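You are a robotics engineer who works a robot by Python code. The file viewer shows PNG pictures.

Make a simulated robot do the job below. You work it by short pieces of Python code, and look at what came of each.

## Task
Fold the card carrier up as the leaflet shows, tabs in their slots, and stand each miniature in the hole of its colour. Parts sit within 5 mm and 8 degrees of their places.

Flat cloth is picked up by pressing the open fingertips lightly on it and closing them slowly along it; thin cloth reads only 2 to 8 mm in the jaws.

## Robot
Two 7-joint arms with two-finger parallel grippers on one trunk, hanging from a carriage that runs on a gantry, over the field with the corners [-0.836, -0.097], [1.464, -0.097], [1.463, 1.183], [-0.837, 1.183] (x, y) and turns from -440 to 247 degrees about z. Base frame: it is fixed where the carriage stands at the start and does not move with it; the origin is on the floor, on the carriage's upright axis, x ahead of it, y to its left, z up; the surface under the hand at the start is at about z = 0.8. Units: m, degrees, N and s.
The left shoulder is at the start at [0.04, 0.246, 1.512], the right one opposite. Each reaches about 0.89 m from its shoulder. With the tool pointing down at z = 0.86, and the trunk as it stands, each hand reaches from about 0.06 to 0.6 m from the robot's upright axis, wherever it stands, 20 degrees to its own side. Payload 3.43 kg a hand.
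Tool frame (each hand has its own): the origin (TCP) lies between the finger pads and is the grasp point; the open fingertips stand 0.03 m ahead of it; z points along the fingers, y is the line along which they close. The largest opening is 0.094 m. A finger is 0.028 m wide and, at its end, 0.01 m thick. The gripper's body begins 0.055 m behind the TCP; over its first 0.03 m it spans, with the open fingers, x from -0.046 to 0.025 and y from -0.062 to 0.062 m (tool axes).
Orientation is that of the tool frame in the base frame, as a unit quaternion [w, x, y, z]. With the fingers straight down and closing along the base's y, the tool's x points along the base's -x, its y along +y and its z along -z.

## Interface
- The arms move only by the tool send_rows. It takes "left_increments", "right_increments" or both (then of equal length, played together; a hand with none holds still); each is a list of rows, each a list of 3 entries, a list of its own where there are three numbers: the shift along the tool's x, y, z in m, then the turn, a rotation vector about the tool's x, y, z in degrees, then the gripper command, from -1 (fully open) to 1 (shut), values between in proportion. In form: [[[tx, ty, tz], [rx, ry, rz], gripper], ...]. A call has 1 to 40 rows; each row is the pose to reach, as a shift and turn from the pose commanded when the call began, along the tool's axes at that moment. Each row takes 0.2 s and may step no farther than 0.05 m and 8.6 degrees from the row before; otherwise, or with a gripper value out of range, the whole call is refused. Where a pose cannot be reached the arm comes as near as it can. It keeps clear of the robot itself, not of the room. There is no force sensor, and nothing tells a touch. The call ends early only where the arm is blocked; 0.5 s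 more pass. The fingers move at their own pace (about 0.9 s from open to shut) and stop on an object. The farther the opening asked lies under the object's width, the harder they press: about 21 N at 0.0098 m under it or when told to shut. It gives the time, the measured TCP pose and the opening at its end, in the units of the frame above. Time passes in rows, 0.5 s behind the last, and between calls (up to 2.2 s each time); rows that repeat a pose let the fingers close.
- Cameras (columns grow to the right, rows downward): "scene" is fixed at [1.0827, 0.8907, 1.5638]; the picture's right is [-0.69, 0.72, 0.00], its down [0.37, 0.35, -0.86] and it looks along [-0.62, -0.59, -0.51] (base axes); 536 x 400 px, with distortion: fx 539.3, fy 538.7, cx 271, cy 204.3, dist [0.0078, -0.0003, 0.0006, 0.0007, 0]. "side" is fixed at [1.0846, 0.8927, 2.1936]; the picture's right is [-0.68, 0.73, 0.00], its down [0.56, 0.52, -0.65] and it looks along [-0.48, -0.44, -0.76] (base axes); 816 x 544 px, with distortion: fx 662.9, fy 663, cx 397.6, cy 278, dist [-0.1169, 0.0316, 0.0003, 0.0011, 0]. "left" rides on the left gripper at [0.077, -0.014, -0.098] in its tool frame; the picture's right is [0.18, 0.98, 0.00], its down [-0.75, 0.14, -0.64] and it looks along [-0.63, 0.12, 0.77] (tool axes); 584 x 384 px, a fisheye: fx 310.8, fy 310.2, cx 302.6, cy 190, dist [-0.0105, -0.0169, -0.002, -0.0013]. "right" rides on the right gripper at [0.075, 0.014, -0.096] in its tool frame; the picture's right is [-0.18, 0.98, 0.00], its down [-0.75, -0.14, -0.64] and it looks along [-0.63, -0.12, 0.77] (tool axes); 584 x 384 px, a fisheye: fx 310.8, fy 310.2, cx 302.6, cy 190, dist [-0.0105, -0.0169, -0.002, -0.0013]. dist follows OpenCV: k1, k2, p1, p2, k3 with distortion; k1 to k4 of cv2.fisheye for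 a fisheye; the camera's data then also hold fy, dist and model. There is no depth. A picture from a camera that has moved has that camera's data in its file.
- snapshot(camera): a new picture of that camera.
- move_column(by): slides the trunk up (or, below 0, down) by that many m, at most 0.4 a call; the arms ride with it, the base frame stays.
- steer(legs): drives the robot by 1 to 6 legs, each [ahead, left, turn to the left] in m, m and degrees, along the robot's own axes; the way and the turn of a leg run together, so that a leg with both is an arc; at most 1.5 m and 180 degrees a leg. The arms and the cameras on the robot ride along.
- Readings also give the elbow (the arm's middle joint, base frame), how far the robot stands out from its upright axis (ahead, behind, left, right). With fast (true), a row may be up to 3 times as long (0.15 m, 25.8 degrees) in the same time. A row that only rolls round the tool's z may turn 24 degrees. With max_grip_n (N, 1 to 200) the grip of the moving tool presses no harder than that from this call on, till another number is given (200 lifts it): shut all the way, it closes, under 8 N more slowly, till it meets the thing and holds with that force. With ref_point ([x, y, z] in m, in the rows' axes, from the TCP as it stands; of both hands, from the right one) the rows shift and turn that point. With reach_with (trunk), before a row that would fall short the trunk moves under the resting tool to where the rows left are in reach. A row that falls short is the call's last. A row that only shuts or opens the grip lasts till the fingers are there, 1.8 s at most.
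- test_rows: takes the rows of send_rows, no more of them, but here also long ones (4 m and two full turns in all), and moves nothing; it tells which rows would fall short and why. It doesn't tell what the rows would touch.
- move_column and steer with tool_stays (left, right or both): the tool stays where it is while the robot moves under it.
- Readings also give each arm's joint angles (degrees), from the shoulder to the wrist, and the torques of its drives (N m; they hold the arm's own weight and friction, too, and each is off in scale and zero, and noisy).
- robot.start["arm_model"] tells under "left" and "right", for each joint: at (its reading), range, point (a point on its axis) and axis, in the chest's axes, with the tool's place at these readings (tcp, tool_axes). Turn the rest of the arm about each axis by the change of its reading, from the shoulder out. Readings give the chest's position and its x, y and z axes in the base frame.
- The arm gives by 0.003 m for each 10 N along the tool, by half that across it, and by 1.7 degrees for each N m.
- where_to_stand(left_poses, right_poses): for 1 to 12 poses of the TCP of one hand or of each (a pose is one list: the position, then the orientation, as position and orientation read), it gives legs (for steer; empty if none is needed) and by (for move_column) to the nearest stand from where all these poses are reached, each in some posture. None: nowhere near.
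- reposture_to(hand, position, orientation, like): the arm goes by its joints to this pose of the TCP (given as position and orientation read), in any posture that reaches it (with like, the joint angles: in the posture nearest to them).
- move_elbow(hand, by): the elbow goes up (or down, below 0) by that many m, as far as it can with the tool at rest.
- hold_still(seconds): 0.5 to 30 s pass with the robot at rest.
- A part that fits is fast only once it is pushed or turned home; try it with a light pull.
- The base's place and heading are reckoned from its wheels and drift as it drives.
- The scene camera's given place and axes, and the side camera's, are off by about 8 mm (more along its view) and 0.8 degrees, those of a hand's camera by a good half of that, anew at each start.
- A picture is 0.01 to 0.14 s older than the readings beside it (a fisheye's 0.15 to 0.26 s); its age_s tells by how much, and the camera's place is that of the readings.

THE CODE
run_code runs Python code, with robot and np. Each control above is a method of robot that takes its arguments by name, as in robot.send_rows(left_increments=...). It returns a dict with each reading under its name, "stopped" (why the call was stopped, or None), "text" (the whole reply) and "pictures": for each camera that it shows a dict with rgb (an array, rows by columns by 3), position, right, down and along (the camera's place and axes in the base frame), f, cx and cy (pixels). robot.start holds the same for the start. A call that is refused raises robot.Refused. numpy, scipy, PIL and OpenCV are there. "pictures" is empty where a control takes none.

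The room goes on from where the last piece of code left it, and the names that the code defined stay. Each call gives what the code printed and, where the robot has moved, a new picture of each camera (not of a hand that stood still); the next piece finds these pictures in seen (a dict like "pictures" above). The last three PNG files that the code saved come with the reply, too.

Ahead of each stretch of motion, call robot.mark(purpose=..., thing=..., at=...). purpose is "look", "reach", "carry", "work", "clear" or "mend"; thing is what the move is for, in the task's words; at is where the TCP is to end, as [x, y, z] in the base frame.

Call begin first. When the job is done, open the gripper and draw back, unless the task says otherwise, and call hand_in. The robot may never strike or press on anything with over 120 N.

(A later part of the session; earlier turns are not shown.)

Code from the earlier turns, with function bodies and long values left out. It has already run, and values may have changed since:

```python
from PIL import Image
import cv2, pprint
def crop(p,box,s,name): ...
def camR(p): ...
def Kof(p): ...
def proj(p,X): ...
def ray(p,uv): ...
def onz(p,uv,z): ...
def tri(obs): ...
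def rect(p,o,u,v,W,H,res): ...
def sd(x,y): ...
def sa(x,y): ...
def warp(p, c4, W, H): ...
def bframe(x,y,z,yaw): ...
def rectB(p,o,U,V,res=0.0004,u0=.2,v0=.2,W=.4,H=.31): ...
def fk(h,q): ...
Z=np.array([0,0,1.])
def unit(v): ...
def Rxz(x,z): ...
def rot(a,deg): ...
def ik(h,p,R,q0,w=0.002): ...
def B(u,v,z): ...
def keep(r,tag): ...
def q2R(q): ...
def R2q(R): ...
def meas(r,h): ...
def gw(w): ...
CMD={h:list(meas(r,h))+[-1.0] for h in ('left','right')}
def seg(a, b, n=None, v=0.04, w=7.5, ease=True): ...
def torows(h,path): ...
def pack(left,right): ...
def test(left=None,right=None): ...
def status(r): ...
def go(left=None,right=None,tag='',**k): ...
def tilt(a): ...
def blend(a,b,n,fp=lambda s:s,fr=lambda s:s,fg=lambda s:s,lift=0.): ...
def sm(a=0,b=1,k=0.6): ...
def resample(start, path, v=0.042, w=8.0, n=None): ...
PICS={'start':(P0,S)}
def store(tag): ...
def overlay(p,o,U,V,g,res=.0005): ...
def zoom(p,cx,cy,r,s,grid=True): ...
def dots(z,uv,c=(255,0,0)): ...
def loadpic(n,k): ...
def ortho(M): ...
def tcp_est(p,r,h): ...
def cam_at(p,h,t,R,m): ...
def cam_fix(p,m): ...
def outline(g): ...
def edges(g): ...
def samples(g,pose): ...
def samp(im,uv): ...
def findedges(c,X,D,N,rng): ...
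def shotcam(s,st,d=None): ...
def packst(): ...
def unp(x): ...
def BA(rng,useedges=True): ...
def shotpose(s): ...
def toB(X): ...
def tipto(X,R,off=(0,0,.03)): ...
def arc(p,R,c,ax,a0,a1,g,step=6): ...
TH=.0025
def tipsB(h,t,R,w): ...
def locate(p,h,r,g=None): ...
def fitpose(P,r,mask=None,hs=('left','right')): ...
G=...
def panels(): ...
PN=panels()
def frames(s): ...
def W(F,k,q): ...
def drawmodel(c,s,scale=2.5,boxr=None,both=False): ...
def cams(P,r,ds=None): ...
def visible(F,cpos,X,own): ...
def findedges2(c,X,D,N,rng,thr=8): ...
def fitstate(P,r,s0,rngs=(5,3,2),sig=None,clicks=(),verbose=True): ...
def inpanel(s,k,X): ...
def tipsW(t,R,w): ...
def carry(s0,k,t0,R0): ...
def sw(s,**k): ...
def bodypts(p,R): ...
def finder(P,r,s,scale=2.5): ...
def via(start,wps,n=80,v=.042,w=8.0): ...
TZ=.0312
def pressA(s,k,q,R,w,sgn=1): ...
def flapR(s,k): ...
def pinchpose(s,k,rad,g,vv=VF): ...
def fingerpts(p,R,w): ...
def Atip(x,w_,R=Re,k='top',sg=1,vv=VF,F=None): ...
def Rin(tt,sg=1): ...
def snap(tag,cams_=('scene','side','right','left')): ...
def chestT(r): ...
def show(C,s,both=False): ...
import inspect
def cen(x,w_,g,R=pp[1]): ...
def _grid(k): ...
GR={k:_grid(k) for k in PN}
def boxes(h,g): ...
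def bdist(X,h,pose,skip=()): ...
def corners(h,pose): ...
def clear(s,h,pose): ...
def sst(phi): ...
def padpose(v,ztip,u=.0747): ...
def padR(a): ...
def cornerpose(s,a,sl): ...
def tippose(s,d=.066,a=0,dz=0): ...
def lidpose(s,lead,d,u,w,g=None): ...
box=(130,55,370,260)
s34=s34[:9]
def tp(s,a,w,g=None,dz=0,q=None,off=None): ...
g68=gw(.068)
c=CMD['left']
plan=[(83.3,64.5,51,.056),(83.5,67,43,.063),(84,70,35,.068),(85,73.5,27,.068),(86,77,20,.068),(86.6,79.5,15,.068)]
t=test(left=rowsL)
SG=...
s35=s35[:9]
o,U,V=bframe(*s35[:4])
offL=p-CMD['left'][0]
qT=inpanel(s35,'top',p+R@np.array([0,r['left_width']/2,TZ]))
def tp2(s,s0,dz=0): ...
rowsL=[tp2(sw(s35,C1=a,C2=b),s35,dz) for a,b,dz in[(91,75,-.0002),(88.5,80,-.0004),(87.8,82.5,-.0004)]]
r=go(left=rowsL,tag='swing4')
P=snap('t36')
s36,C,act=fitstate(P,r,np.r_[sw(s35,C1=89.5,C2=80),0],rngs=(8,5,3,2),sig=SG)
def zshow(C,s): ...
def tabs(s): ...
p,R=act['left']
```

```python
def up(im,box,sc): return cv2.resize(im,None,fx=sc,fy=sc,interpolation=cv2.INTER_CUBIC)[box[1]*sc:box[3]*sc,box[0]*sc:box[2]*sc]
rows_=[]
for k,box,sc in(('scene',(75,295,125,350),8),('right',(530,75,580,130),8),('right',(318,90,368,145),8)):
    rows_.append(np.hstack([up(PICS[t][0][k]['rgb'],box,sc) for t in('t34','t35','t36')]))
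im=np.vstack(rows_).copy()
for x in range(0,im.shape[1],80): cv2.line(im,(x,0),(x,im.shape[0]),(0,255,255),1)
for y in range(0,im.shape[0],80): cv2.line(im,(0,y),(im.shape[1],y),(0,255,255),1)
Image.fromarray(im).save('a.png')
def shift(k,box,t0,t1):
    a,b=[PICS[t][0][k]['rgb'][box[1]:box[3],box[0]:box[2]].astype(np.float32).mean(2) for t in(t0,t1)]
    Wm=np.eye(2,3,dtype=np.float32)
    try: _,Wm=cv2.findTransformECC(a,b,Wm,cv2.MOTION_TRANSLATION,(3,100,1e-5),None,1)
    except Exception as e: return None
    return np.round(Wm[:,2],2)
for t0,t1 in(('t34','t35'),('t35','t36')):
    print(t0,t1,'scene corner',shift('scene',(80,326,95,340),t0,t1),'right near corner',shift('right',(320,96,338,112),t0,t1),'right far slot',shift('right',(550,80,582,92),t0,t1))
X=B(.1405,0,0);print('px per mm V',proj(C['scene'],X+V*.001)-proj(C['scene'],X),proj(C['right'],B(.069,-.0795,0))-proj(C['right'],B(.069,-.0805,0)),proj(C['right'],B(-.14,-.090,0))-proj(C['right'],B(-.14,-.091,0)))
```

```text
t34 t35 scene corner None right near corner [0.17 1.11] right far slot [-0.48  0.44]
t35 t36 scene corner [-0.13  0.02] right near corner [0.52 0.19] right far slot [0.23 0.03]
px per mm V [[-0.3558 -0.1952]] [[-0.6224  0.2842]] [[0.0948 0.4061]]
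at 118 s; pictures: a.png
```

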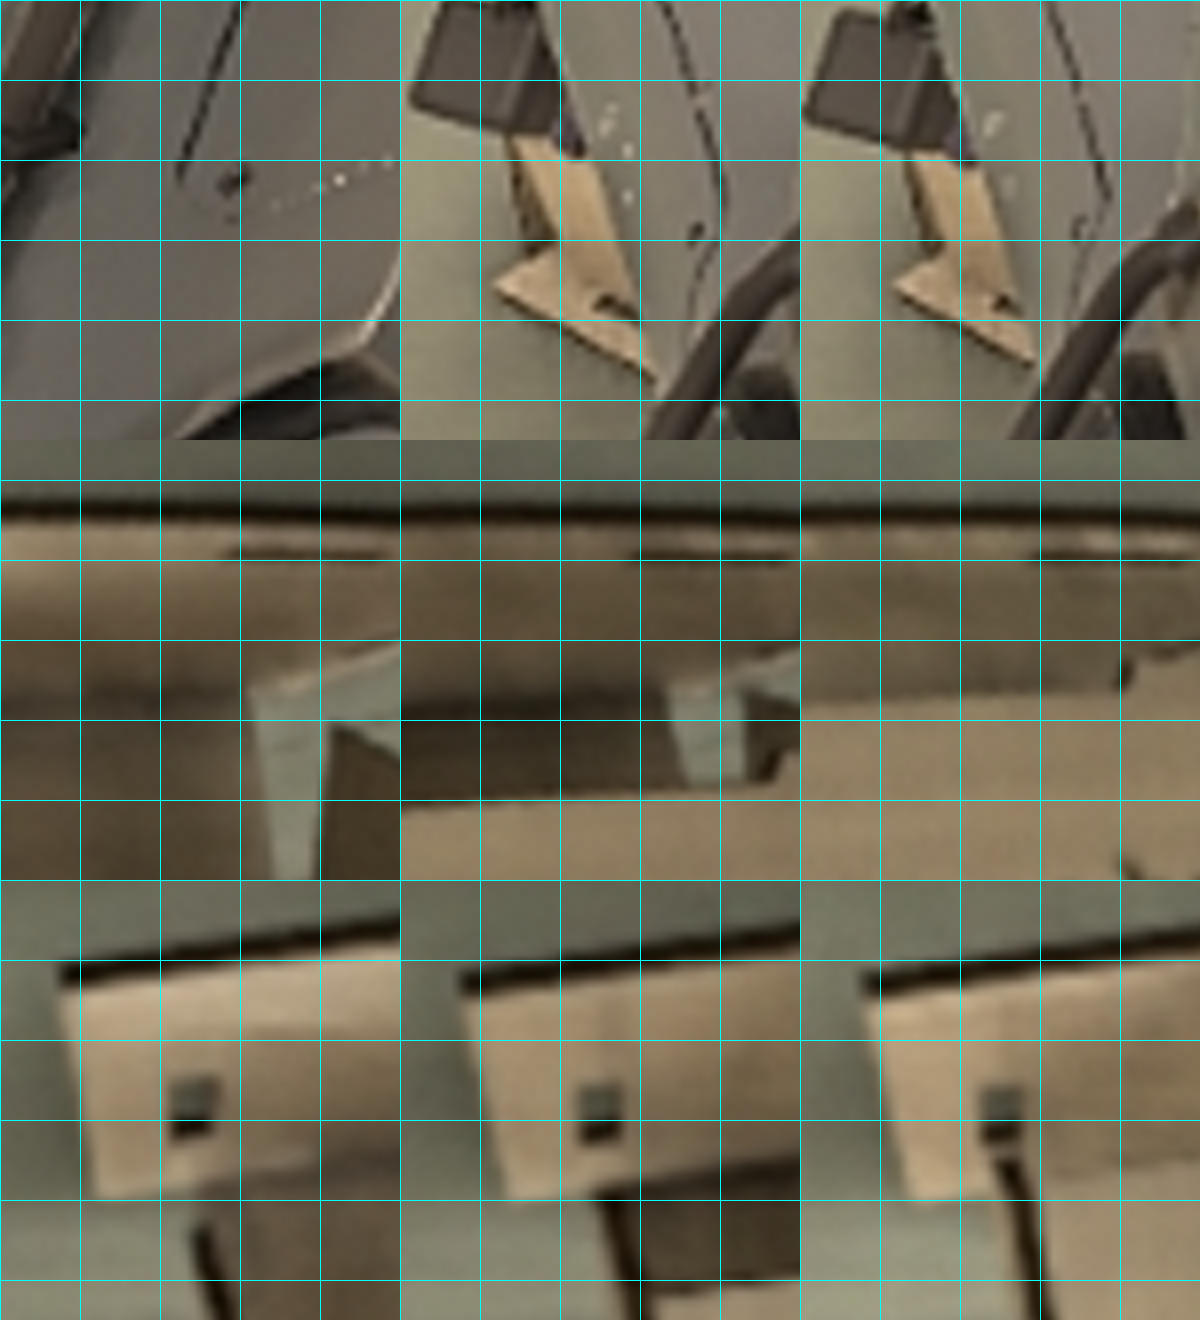

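```python
src=inspect.getsource(fitstate).replace('def fitstate(P,r,s0,','def fitstate2(P,r,s0,skip=(),').replace("if rg==0: continue","if rg==0 or (ck+':'+k) in skip: continue")
exec(src)
SK=('left:front','side:front','scene:front','scene:endR','side:endR','side:endL','scene:endL','scene:wall')
SG=[.003,.003,.0002,1,15,15,.15,.3,.2,.15]
s36,C,act=fitstate2(P,r,np.r_[sw(s36[:9],C3=89.5,CL=89.3),0],skip=SK,rngs=(3,2),sig=SG)
p,R=act['left'];print('A tip',np.round(inpanel(s36,'top',p+R@np.array([0,r['left_width']/2,TZ]))*1000,1))
o,U,V=bframe(*s36[:4])
c=CMD['left']
rowsL=[(c[0]+V*a-Z*b,c[1],c[2]) for a,b in[(.0025,.0007),(.0055,.0016),(.007,.002)]]
robot.mark(purpose='work',thing='tabs of the card carrier',at=rowsL[-1][0].tolist())
r=go(left=rowsL,tag='swing5')
P=snap('t37')
s37,C,act=fitstate2(P,r,np.r_[sw(s36[:9],C1=89,C2=82),0],skip=SK,rngs=(10,6,3,2),sig=SG)
zshow(C,s37);tabs(s37)
p,R=act['left'];print('A tip in top frame',np.round(inpanel(s37,'top',p+R@np.array([0,r['left_width']/2,TZ]))*1000,1),np.round(np.array([U,V,Z])@(p-CMD['left'][0])*1000,1))
print('scene corner',shift('scene',(80,326,95,340),'t36','t37'),'right near corner',shift('right',(320,96,338,112),'t36','t37'))
```

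```text
state [ 0.6263  0.0706  0.8016 11.2731 92.6977 75.951  89.4985 89.1934 89.0907 -0.0529]
sd    [0.0003 0.0004 0.0002 0.1138 0.3015 0.346  0.15   0.2005 0.2    0.1317]
{'left:base': (67, 0.17), 'left:wall': (4, 0.53), 'left:top': (22, 0.11), 'left:endL': (27, 0.13), 'right:base': (119, 0.09), 'right:front': (43, 0.13), 'scene:base': (27, 0.09), 'side:base': (10, 0.26), 'side:wall': (10, 0.43), 'side:top': (16, 0.07)}
A tip [124.6  80.8  -3.2]
left p [0.7375 0.1623 0.8706] err mm [ 2.7 -1.9 -1.5] rot [-0.4  0.  -0.2] w 0.0682 q [-1.8, 20.2, -34.2, 101.0, -24.0, -73.8, -29.6] tq [7.21, -0.05, 2.46, 8.03, 0.27, 0.17, -0.02]
right p [0.4444 0.1887 0.8491] err mm [ 1.9 -0.5  0.7] rot [-0.   0.1  0.2] w 0.094 q [-21.5, 26.6, -52.5, 100.8, 48.2, -24.4, 20.1] tq [0.69, 2.33, -0.69, 7.81, 0.34, 0.8, -0.02]
t 118.5 stopped None chest [0.5399, 0.5101, 1.4317]
["left joints allow a turn about the tool's z of: [250.0, -170.0]"]
state [ 0.6267  0.0695  0.8016 11.1935 84.4142 89.194  89.4997 89.1727 89.0907 -0.0638]
sd    [0.0003 0.0004 0.0002 0.1127 0.2733 0.3066 0.15   0.2143 0.2    0.1282]
{'left:base': (72, 0.11), 'left:wall': (11, 0.31), 'left:top': (27, 0.12), 'left:endL': (26, 0.15), 'right:base': (109, 0.08), 'right:front': (26, 0.14), 'scene:base': (30, 0.12), 'scene:top': (1, 1.48), 'side:base': (18, 0.16), 'side:wall': (8, 0.15), 'side:top': (18, 0.36)}
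front tab [ 69.  -80.7   6.1] (slot v -80.5)  endL tab [130.1 -27.7   0.1] [130.1 -53.5   3. ] (slot 129.7, -25..-55)  endR [-130.2  -27.7    0.1]
A tip in top frame [124.9  80.3  -3.1] [ 1.2  0.3 -0.1]
scene corner [-0.17 -0.08] right near corner [0.23 0.02]
at 118 s; pictures: scene, left, side, a.png, b.png
```

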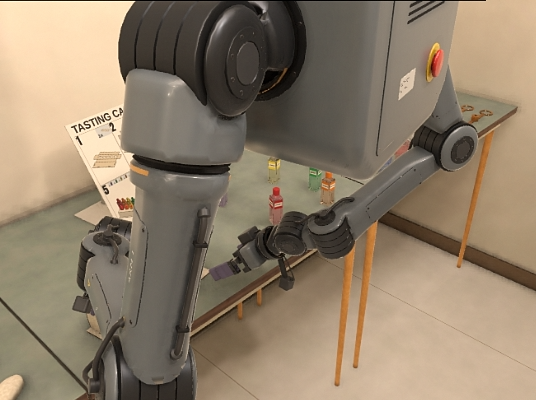

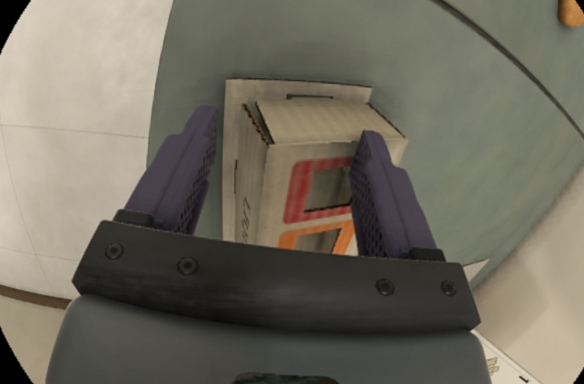

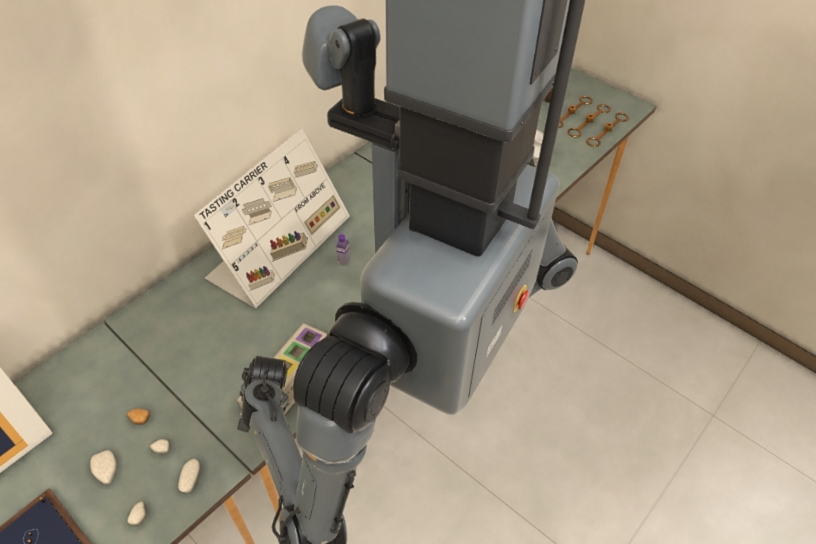

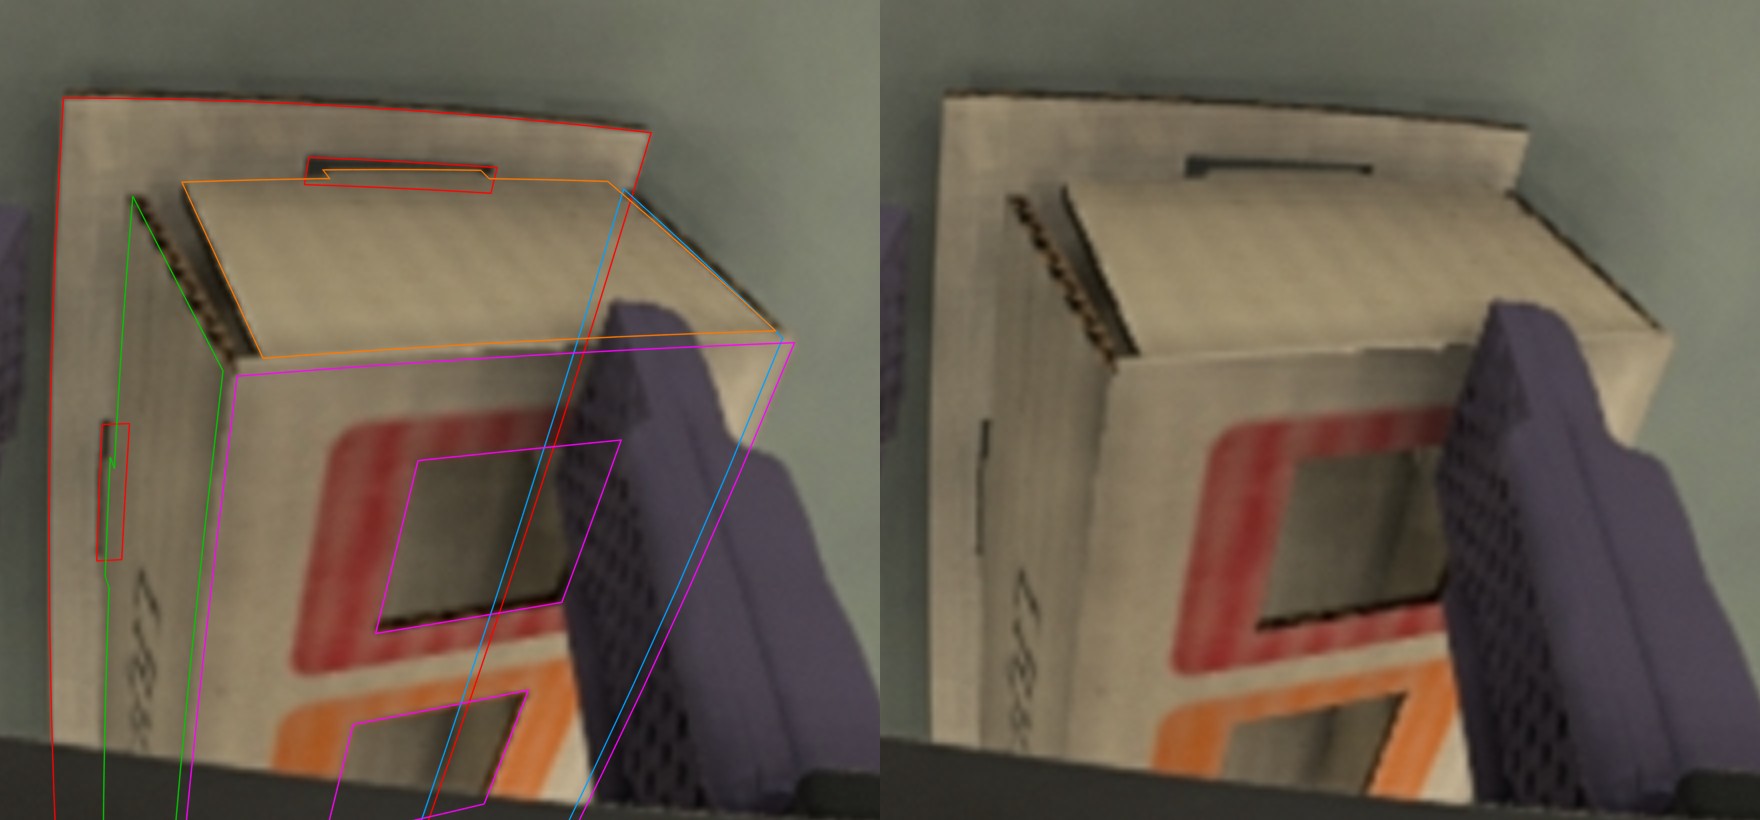

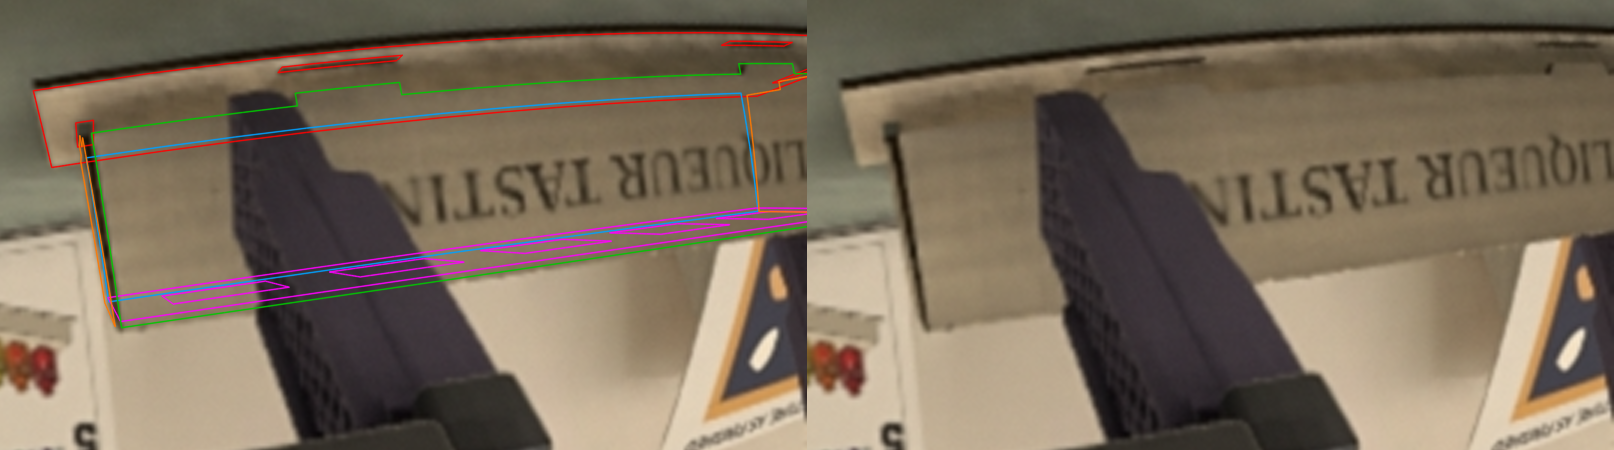

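```python
o,U,V=bframe(*s37[:4])
c=CMD['left']
rowsL=[(c[0]-V*a-Z*b,c[1],c[2]) for a,b in[(.0016,.0009),(.0029,.0021)]]
robot.mark(purpose='work',thing='tabs of the card carrier',at=rowsL[-1][0].tolist())
r=go(left=rowsL,tag='swing6')
P=snap('t38')
s38,C,act=fitstate2(P,r,np.r_[sw(s37[:9],C1=87.5,C2=89.3),0],skip=SK,rngs=(5,3,2),sig=SG)
zshow(C,s38);tabs(s38)
p,R=act['left'];print('A tip in top frame',np.round(inpanel(s38,'top',p+R@np.array([0,r['left_width']/2,TZ]))*1000,1),np.round(np.array([U,V,Z])@(p-CMD['left'][0])*1000,1))
print('scene corner',shift('scene',(80,326,95,340),'t37','t38'),'right near corner',shift('right',(320,96,338,112),'t37','t38'))
```

```text
left p [0.7345 0.1666 0.8696] err mm [ 0.2 -0.4 -0.4] rot [-0.4  0.  -0.2] w 0.0682 q [-1.9, 20.6, -34.9, 101.0, -23.5, -73.5, -29.4] tq [7.22, 0.79, 2.19, 8.13, 0.23, 0.23, -0.02]
right p [0.4445 0.1889 0.8491] err mm [ 2.  -0.3  0.7] rot [-0.   0.1  0.2] w 0.094 q [-21.5, 26.6, -52.5, 100.8, 48.2, -24.4, 20.1] tq [0.46, 2.38, 0.06, 7.15, 0.36, 0.83, -0.03]
t 119.1 stopped None chest [0.54, 0.5102, 1.4318]
["left joints allow a turn about the tool's z of: [250.0, -170.0]"]
state [ 0.6261  0.0707  0.8016 11.1554 85.2616 91.6306 89.4913 89.3766 89.0907  0.0689]
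sd    [0.0003 0.0004 0.0002 0.1188 0.2724 0.3166 0.1499 0.2433 0.2    0.1284]
{'left:base': (71, 0.26), 'left:wall': (11, 0.16), 'left:top': (24, 0.22), 'left:endL': (24, 0.16), 'right:base': (110, 0.07), 'right:front': (25, 0.27), 'scene:base': (30, 0.22), 'scene:top': (2, 0.98), 'side:base': (14, 0.34), 'side:wall': (11, 0.19), 'side:top': (16, 0.23)}
front tab [ 69.  -79.1   1.3] (slot v -80.5)  endL tab [130.  -25.8  -1.6] [130.  -51.7  -0.2] (slot 129.7, -25..-55)  endR [-130.2  -25.8   -1.6]
A tip in top frame [124.7  80.   -3. ] [0.5 1.4 0. ]
scene corner [ 0.13 -0.14] right near corner [-0.25 -0.13]
at 119 s; pictures: scene, side, a.png, b.png
```

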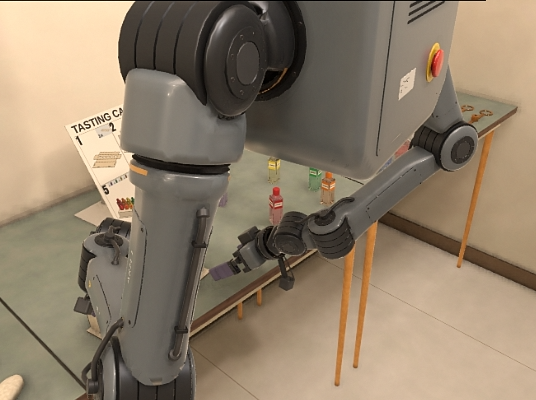

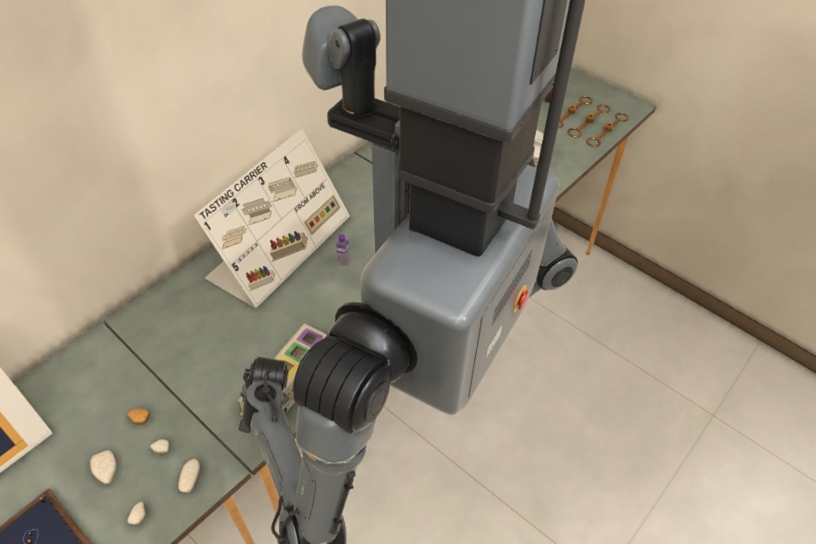

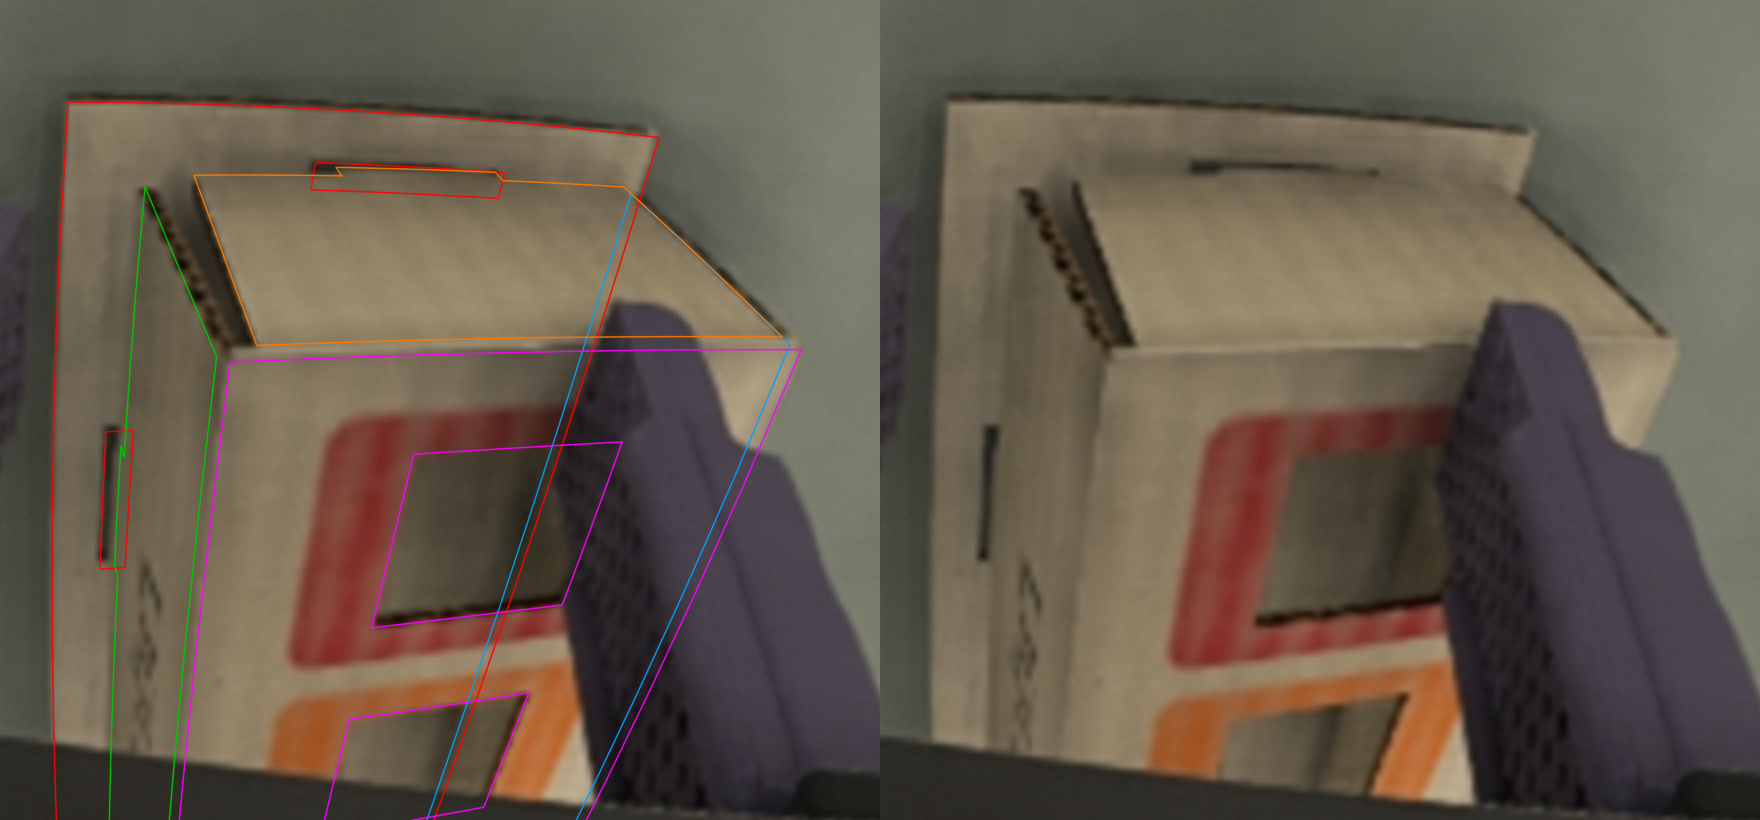

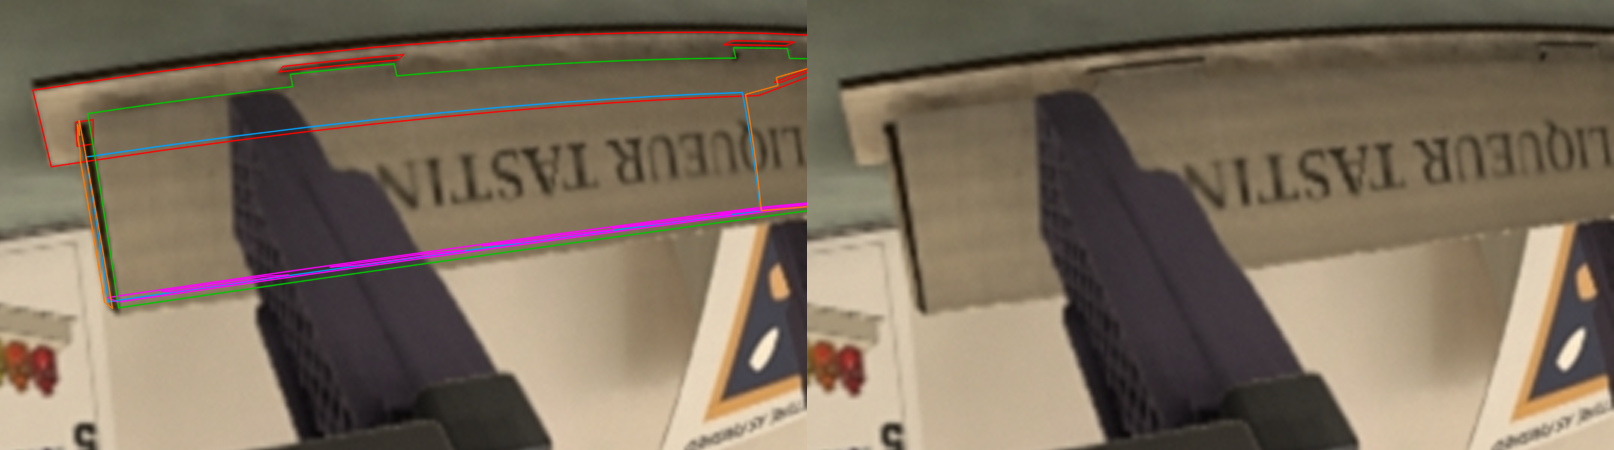

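```python
c=CMD['left']
rowsL=[(c[0]-V*a-Z*b,c[1],c[2]) for a,b in[(.0016,.0001),(.0024,.0005),(.0031,.0014),(.0036,.0026),(.0036,.0045)]]
robot.mark(purpose='work',thing='tabs of the card carrier',at=rowsL[-1][0].tolist())
r=go(left=rowsL,tag='seat1')
P=snap('t39')
s39,C,act=fitstate2(P,r,np.r_[sw(s38[:9],C1=89.5,C2=90),0],skip=SK,rngs=(5,3,2),sig=SG)
zshow(C,s39);tabs(s39)
p,R=act['left'];print('A tip in top frame',np.round(inpanel(s39,'top',p+R@np.array([0,r['left_width']/2,TZ]))*1000,1),np.round(np.array([U,V,Z])@(p-CMD['left'][0])*1000,1))
print('scene corner',shift('scene',(80,326,95,340),'t38','t39'),'right near corner',shift('right',(320,96,338,112),'t38','t39'))
```

```text
left p [0.7354 0.1691 0.8689] err mm [ 1.8 -1.5  3.4] rot [-0.7  0.1 -0.1] w 0.0685 q [-1.9, 21.6, -36.2, 101.3, -22.3, -72.7, -29.0] tq [4.86, 2.16, 2.08, 4.81, 0.08, -0.26, 0.03]
right p [0.4443 0.1885 0.8491] err mm [ 1.8 -0.7  0.7] rot [-0.   0.1  0.2] w 0.094 q [-21.5, 26.6, -52.5, 100.7, 48.1, -24.4, 20.1] tq [0.65, 2.32, -0.63, 7.24, 0.27, 0.82, -0.01]
t 120.2 stopped None chest [0.5399, 0.51, 1.4319]
["left joints allow a turn about the tool's z of: [250.0, -160.0]"]
state [ 0.6257  0.0707  0.8017 11.3878 87.26   91.6339 89.4822 89.4315 89.0907  0.0411]
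sd    [0.0003 0.0004 0.0002 0.1157 0.2772 0.3533 0.15   0.2527 0.2    0.131 ]
{'left:base': (69, 0.2), 'left:wall': (11, 0.19), 'left:top': (27, 0.14), 'left:endL': (22, 0.12), 'right:base': (99, 0.08), 'right:front': (22, 1.9), 'scene:base': (28, 0.18), 'scene:top': (1, 0.37), 'side:base': (12, 0.22), 'side:wall': (11, 0.08), 'side:top': (16, 0.31)}
front tab [ 69.  -79.2  -1.4] (slot v -80.5)  endL tab [129.9 -25.7  -2.5] [129.9 -51.7  -2. ] (slot 129.7, -25..-55)  endR [-130.2  -25.7   -2.5]
A tip in top frame [124.7  80.6  -3. ] [0.1 1.8 3.1]
scene corner [0.44 0.03] right near corner [-0.94 -0.05]
at 120 s; pictures: scene, side, a.png, b.png
```

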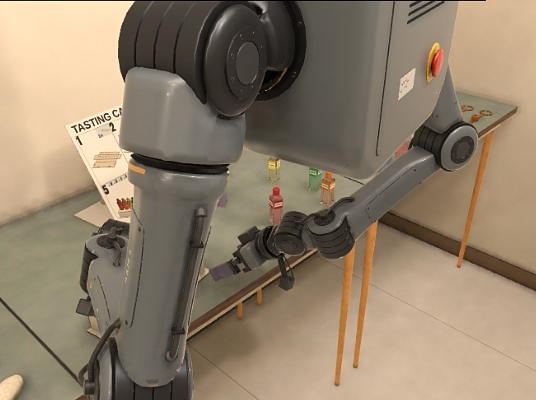

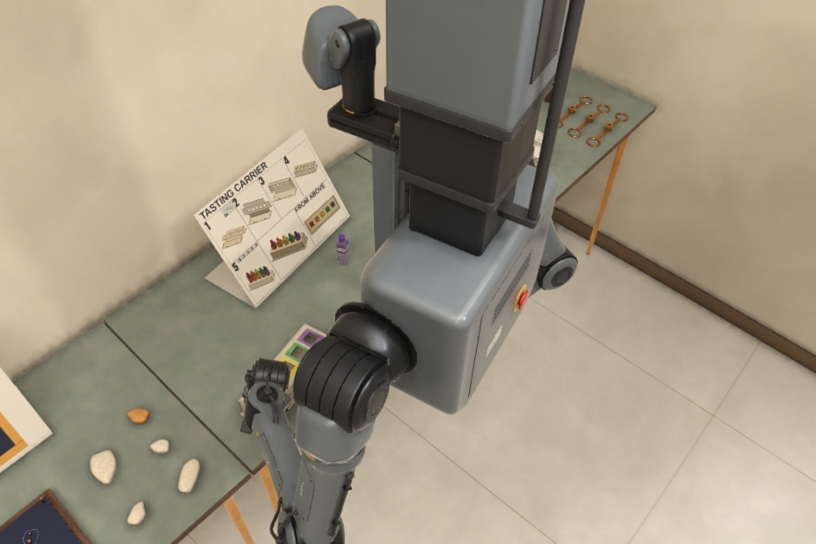

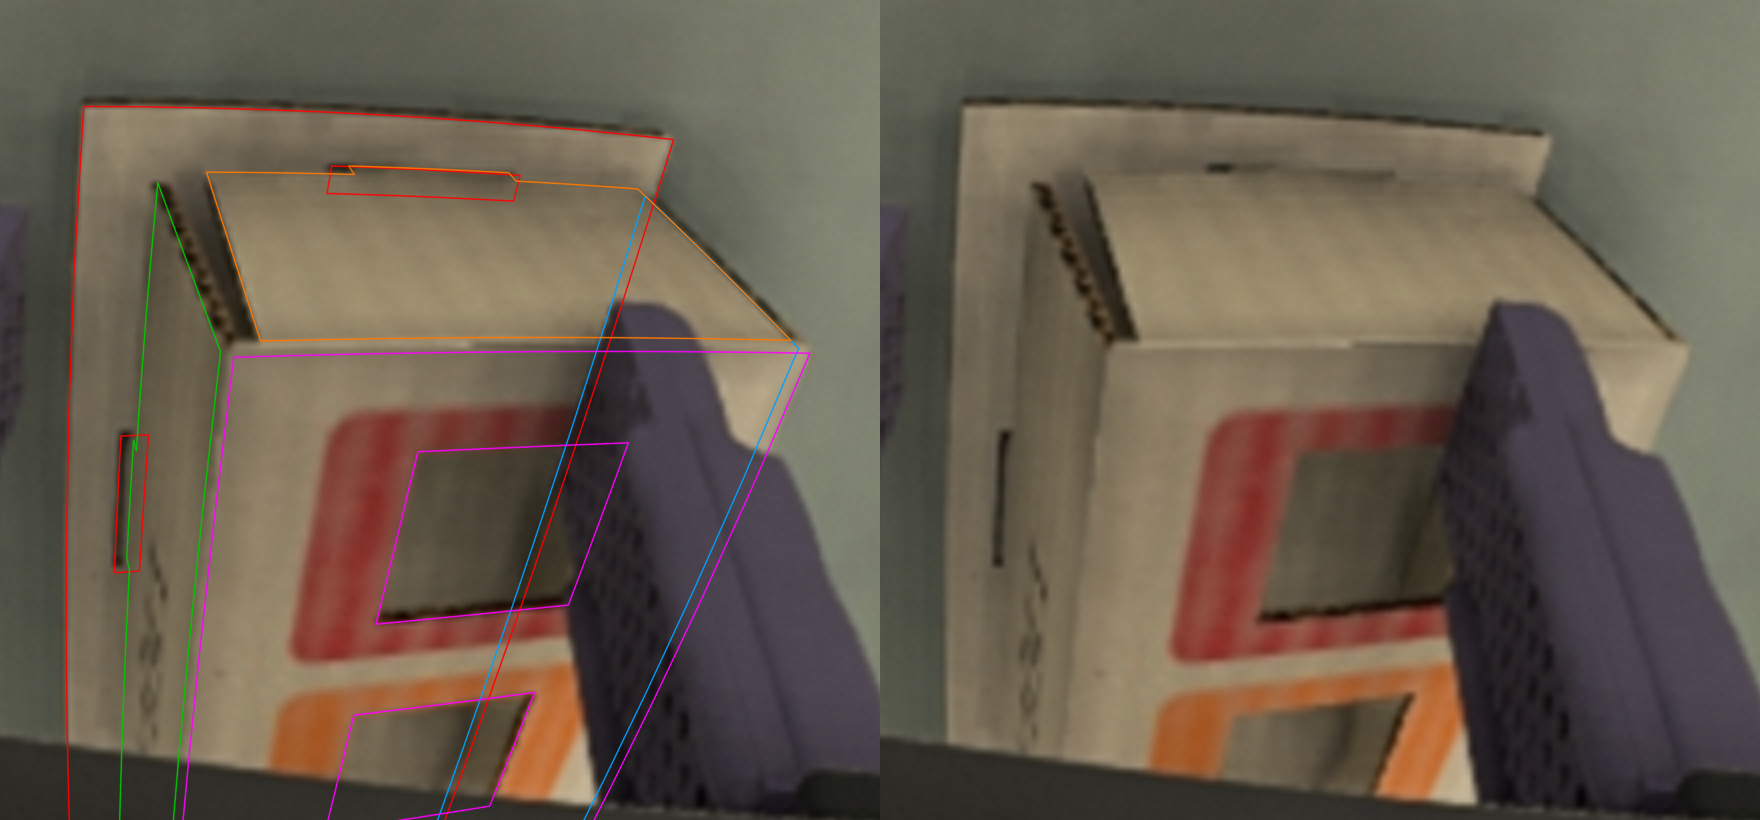

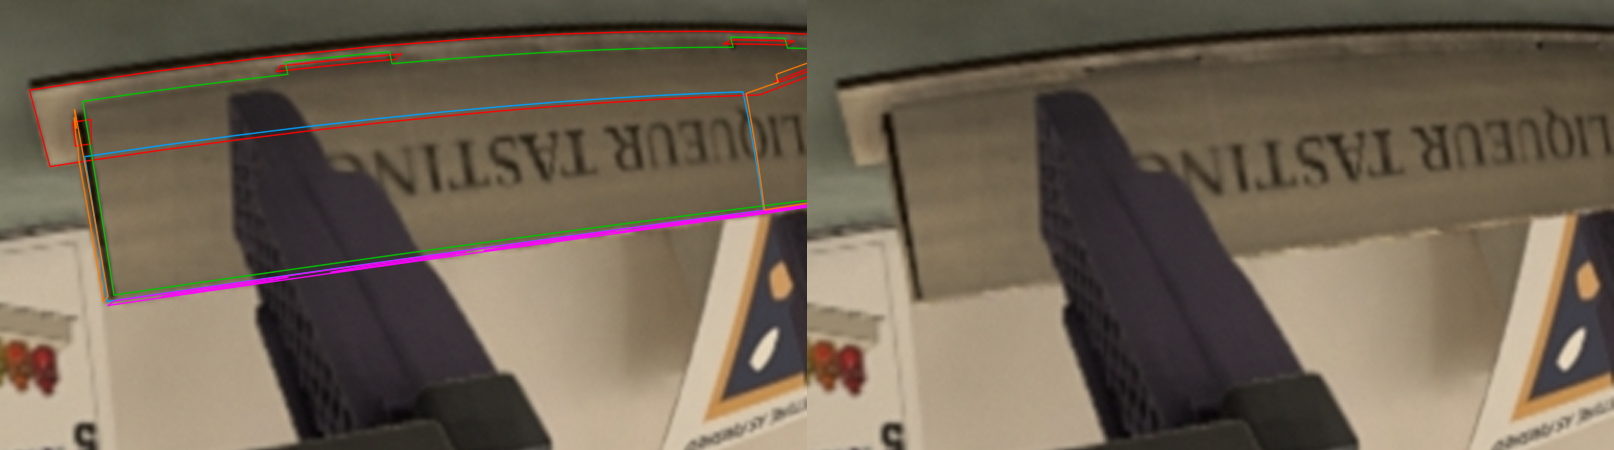

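```python
def avg(k,n=6):
    return np.mean([robot.snapshot(camera=k)['pictures'][k]['rgb'].astype(np.float32) for _ in range(n)],0)
def enh(im,lo=1,hi=99.5):
    a,b=np.percentile(im,[lo,hi]);return np.clip((im-a)/(b-a)*255,0,255).astype(np.uint8)
AR=avg('right');AL=avg('left')
Image.fromarray(np.vstack([enh(up(AR,(320,82,470,125),10)),enh(up(AR,(434,76,584,110),10)),enh(up(PICS['t38'][0]['right']['rgb'].astype(np.float32),(320,82,470,125),10))])).save('a.png')
Image.fromarray(np.hstack([enh(up(AL,(222,90,272,215),8)),enh(up(AL,(255,70,385,195),8))])).save('b.png')
print(robot.snapshot(camera='right')['t'])
```

```text
Traceback (most recent call last):
  File "code82", line 8, in <module>
    print(robot.snapshot(camera='right')['t'])
          ~~~~~~~~~~~~~~~~~~~~~~~~~~~~~~^^^^^
KeyError: 't'
at 120 s; pictures: a.png, b.png
```

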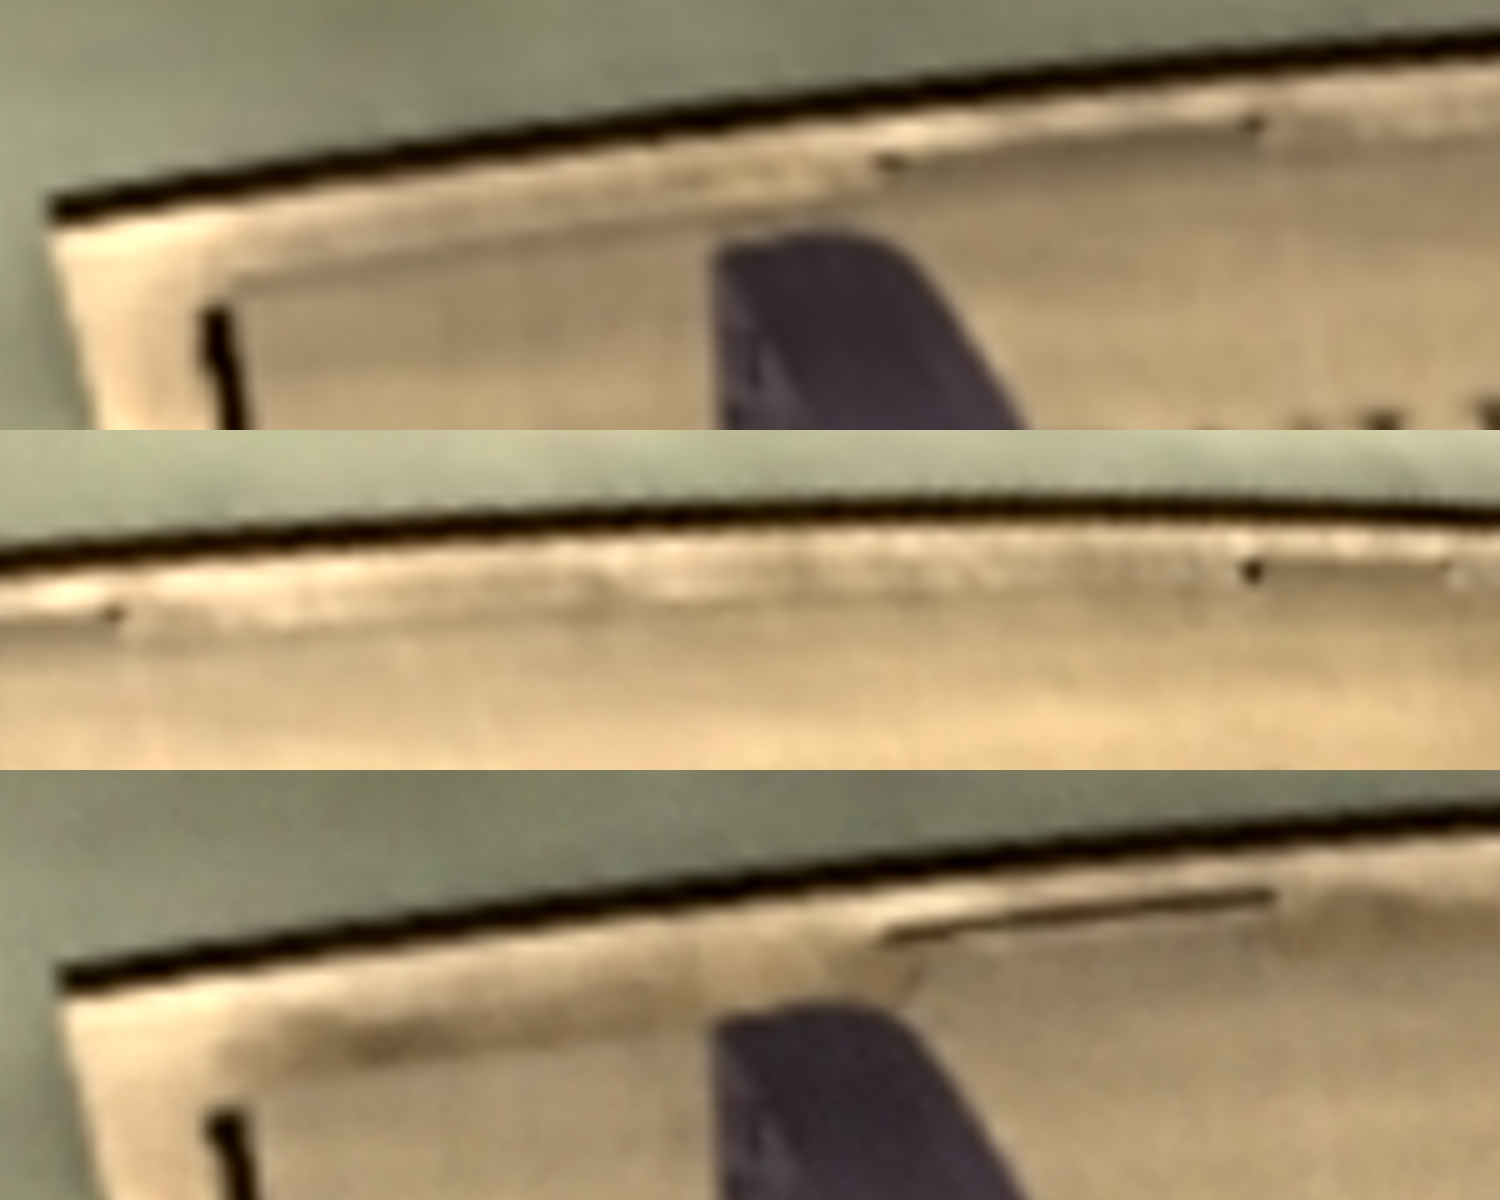

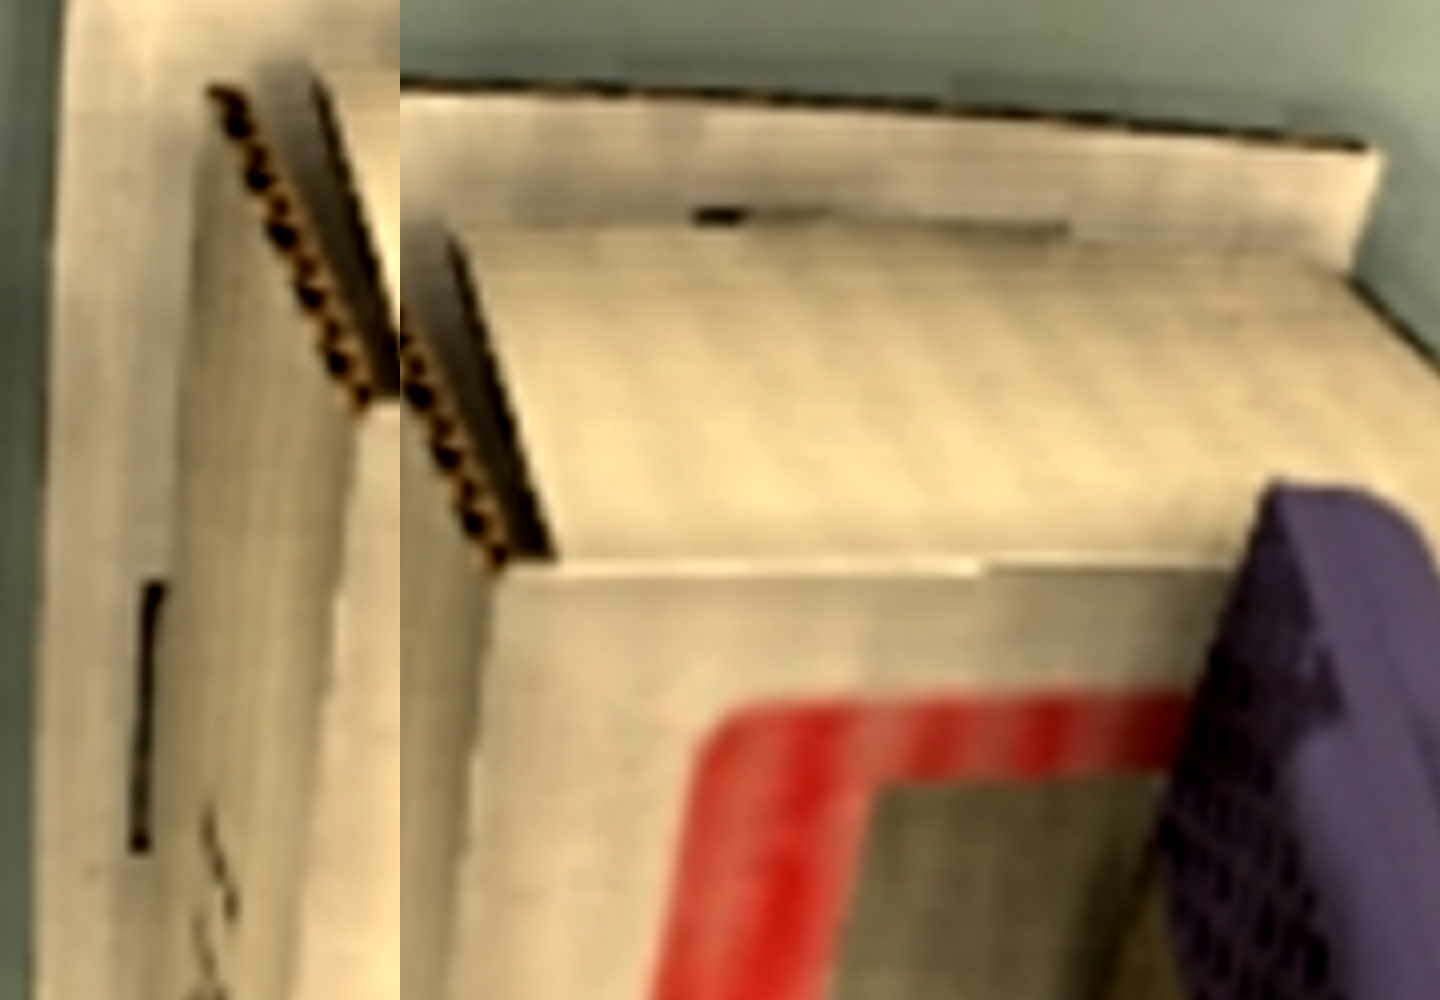

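```python
c=CMD['left']
rowsL=[(c[0]-V*a-Z*b,c[1],c[2]) for a,b in[(.0014,0),(.0026,.0004),(.003,.0012)]]
robot.mark(purpose='work',thing='tabs of the card carrier',at=rowsL[-1][0].tolist())
r=go(left=rowsL,tag='seat2')
P=snap('t40')
s40,C,act=fitstate2(P,r,np.r_[sw(s39[:9],C1=89,C2=90.5),0],skip=SK+('right:front',),rngs=(5,3,2),sig=SG)
tabs(s40)
p,R=act['left'];print('A tip in top frame',np.round(inpanel(s40,'top',p+R@np.array([0,r['left_width']/2,TZ]))*1000,1),np.round(np.array([U,V,Z])@(p-CMD['left'][0])*1000,1))
print('scene corner',shift('scene',(80,326,95,340),'t39','t40'),'right near corner',shift('right',(320,96,338,112),'t39','t40'))
AR2=avg('right');AL2=avg('left')
Image.fromarray(np.vstack([enh(up(AR2,(320,82,470,125),10)),enh(up(AR,(320,82,470,125),10)),enh(up(AR2,(434,76,584,110),10))])).save('a.png')
Image.fromarray(np.hstack([enh(up(AL2,(222,70,425,215),5)),enh(up(AL,(222,70,425,215),5))])).save('b.png')
```

```text
left p [0.7344 0.1696 0.8677] err mm [ 1.4 -3.9  3.4] rot [-1.  0.  0.] w 0.0696 q [-1.8, 22.1, -36.9, 101.6, -21.7, -72.5, -28.7] tq [3.35, 2.1, 0.51, 5.22, -0.3, -0.48, 0.02]
right p [0.4441 0.1879 0.8493] err mm [ 1.6 -1.3  0.9] rot [-0.1 -0.   0.1] w 0.094 q [-21.5, 26.6, -52.5, 100.8, 48.1, -24.4, 20.1] tq [0.24, 2.65, -0.38, 7.58, 0.33, 0.79, -0.02]
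t 120.9 stopped None chest [0.54, 0.5095, 1.4317]
["left joints allow a turn about the tool's z of: [250.0, -160.0]"]
state [ 0.6257  0.0706  0.8017 11.406  87.2745 91.3811 89.4822 89.3768 89.0907  0.0032]
sd    [0.0003 0.0004 0.0002 0.1207 0.273  0.3833 0.15   0.2448 0.2    0.1318]
{'left:base': (68, 0.2), 'left:wall': (11, 0.1), 'left:top': (29, 0.16), 'left:endL': (23, 0.11), 'right:base': (99, 0.1), 'scene:base': (30, 0.2), 'scene:top': (2, 0.98), 'side:base': (10, 0.2), 'side:wall': (11, 0.16), 'side:top': (15, 0.15)}
front tab [ 69.  -79.4  -1.1] (slot v -80.5)  endL tab [130.  -25.9  -2.4] [130.  -51.9  -1.7] (slot 129.7, -25..-55)  endR [-130.2  -25.9   -2.3]
A tip in top frame [124.8  80.5  -3.1] [0.1 4.3 4.2]
scene corner [-0.04 -0.03] right near corner [-0.41 -0.07]
at 121 s; pictures: scene, side, a.png
```

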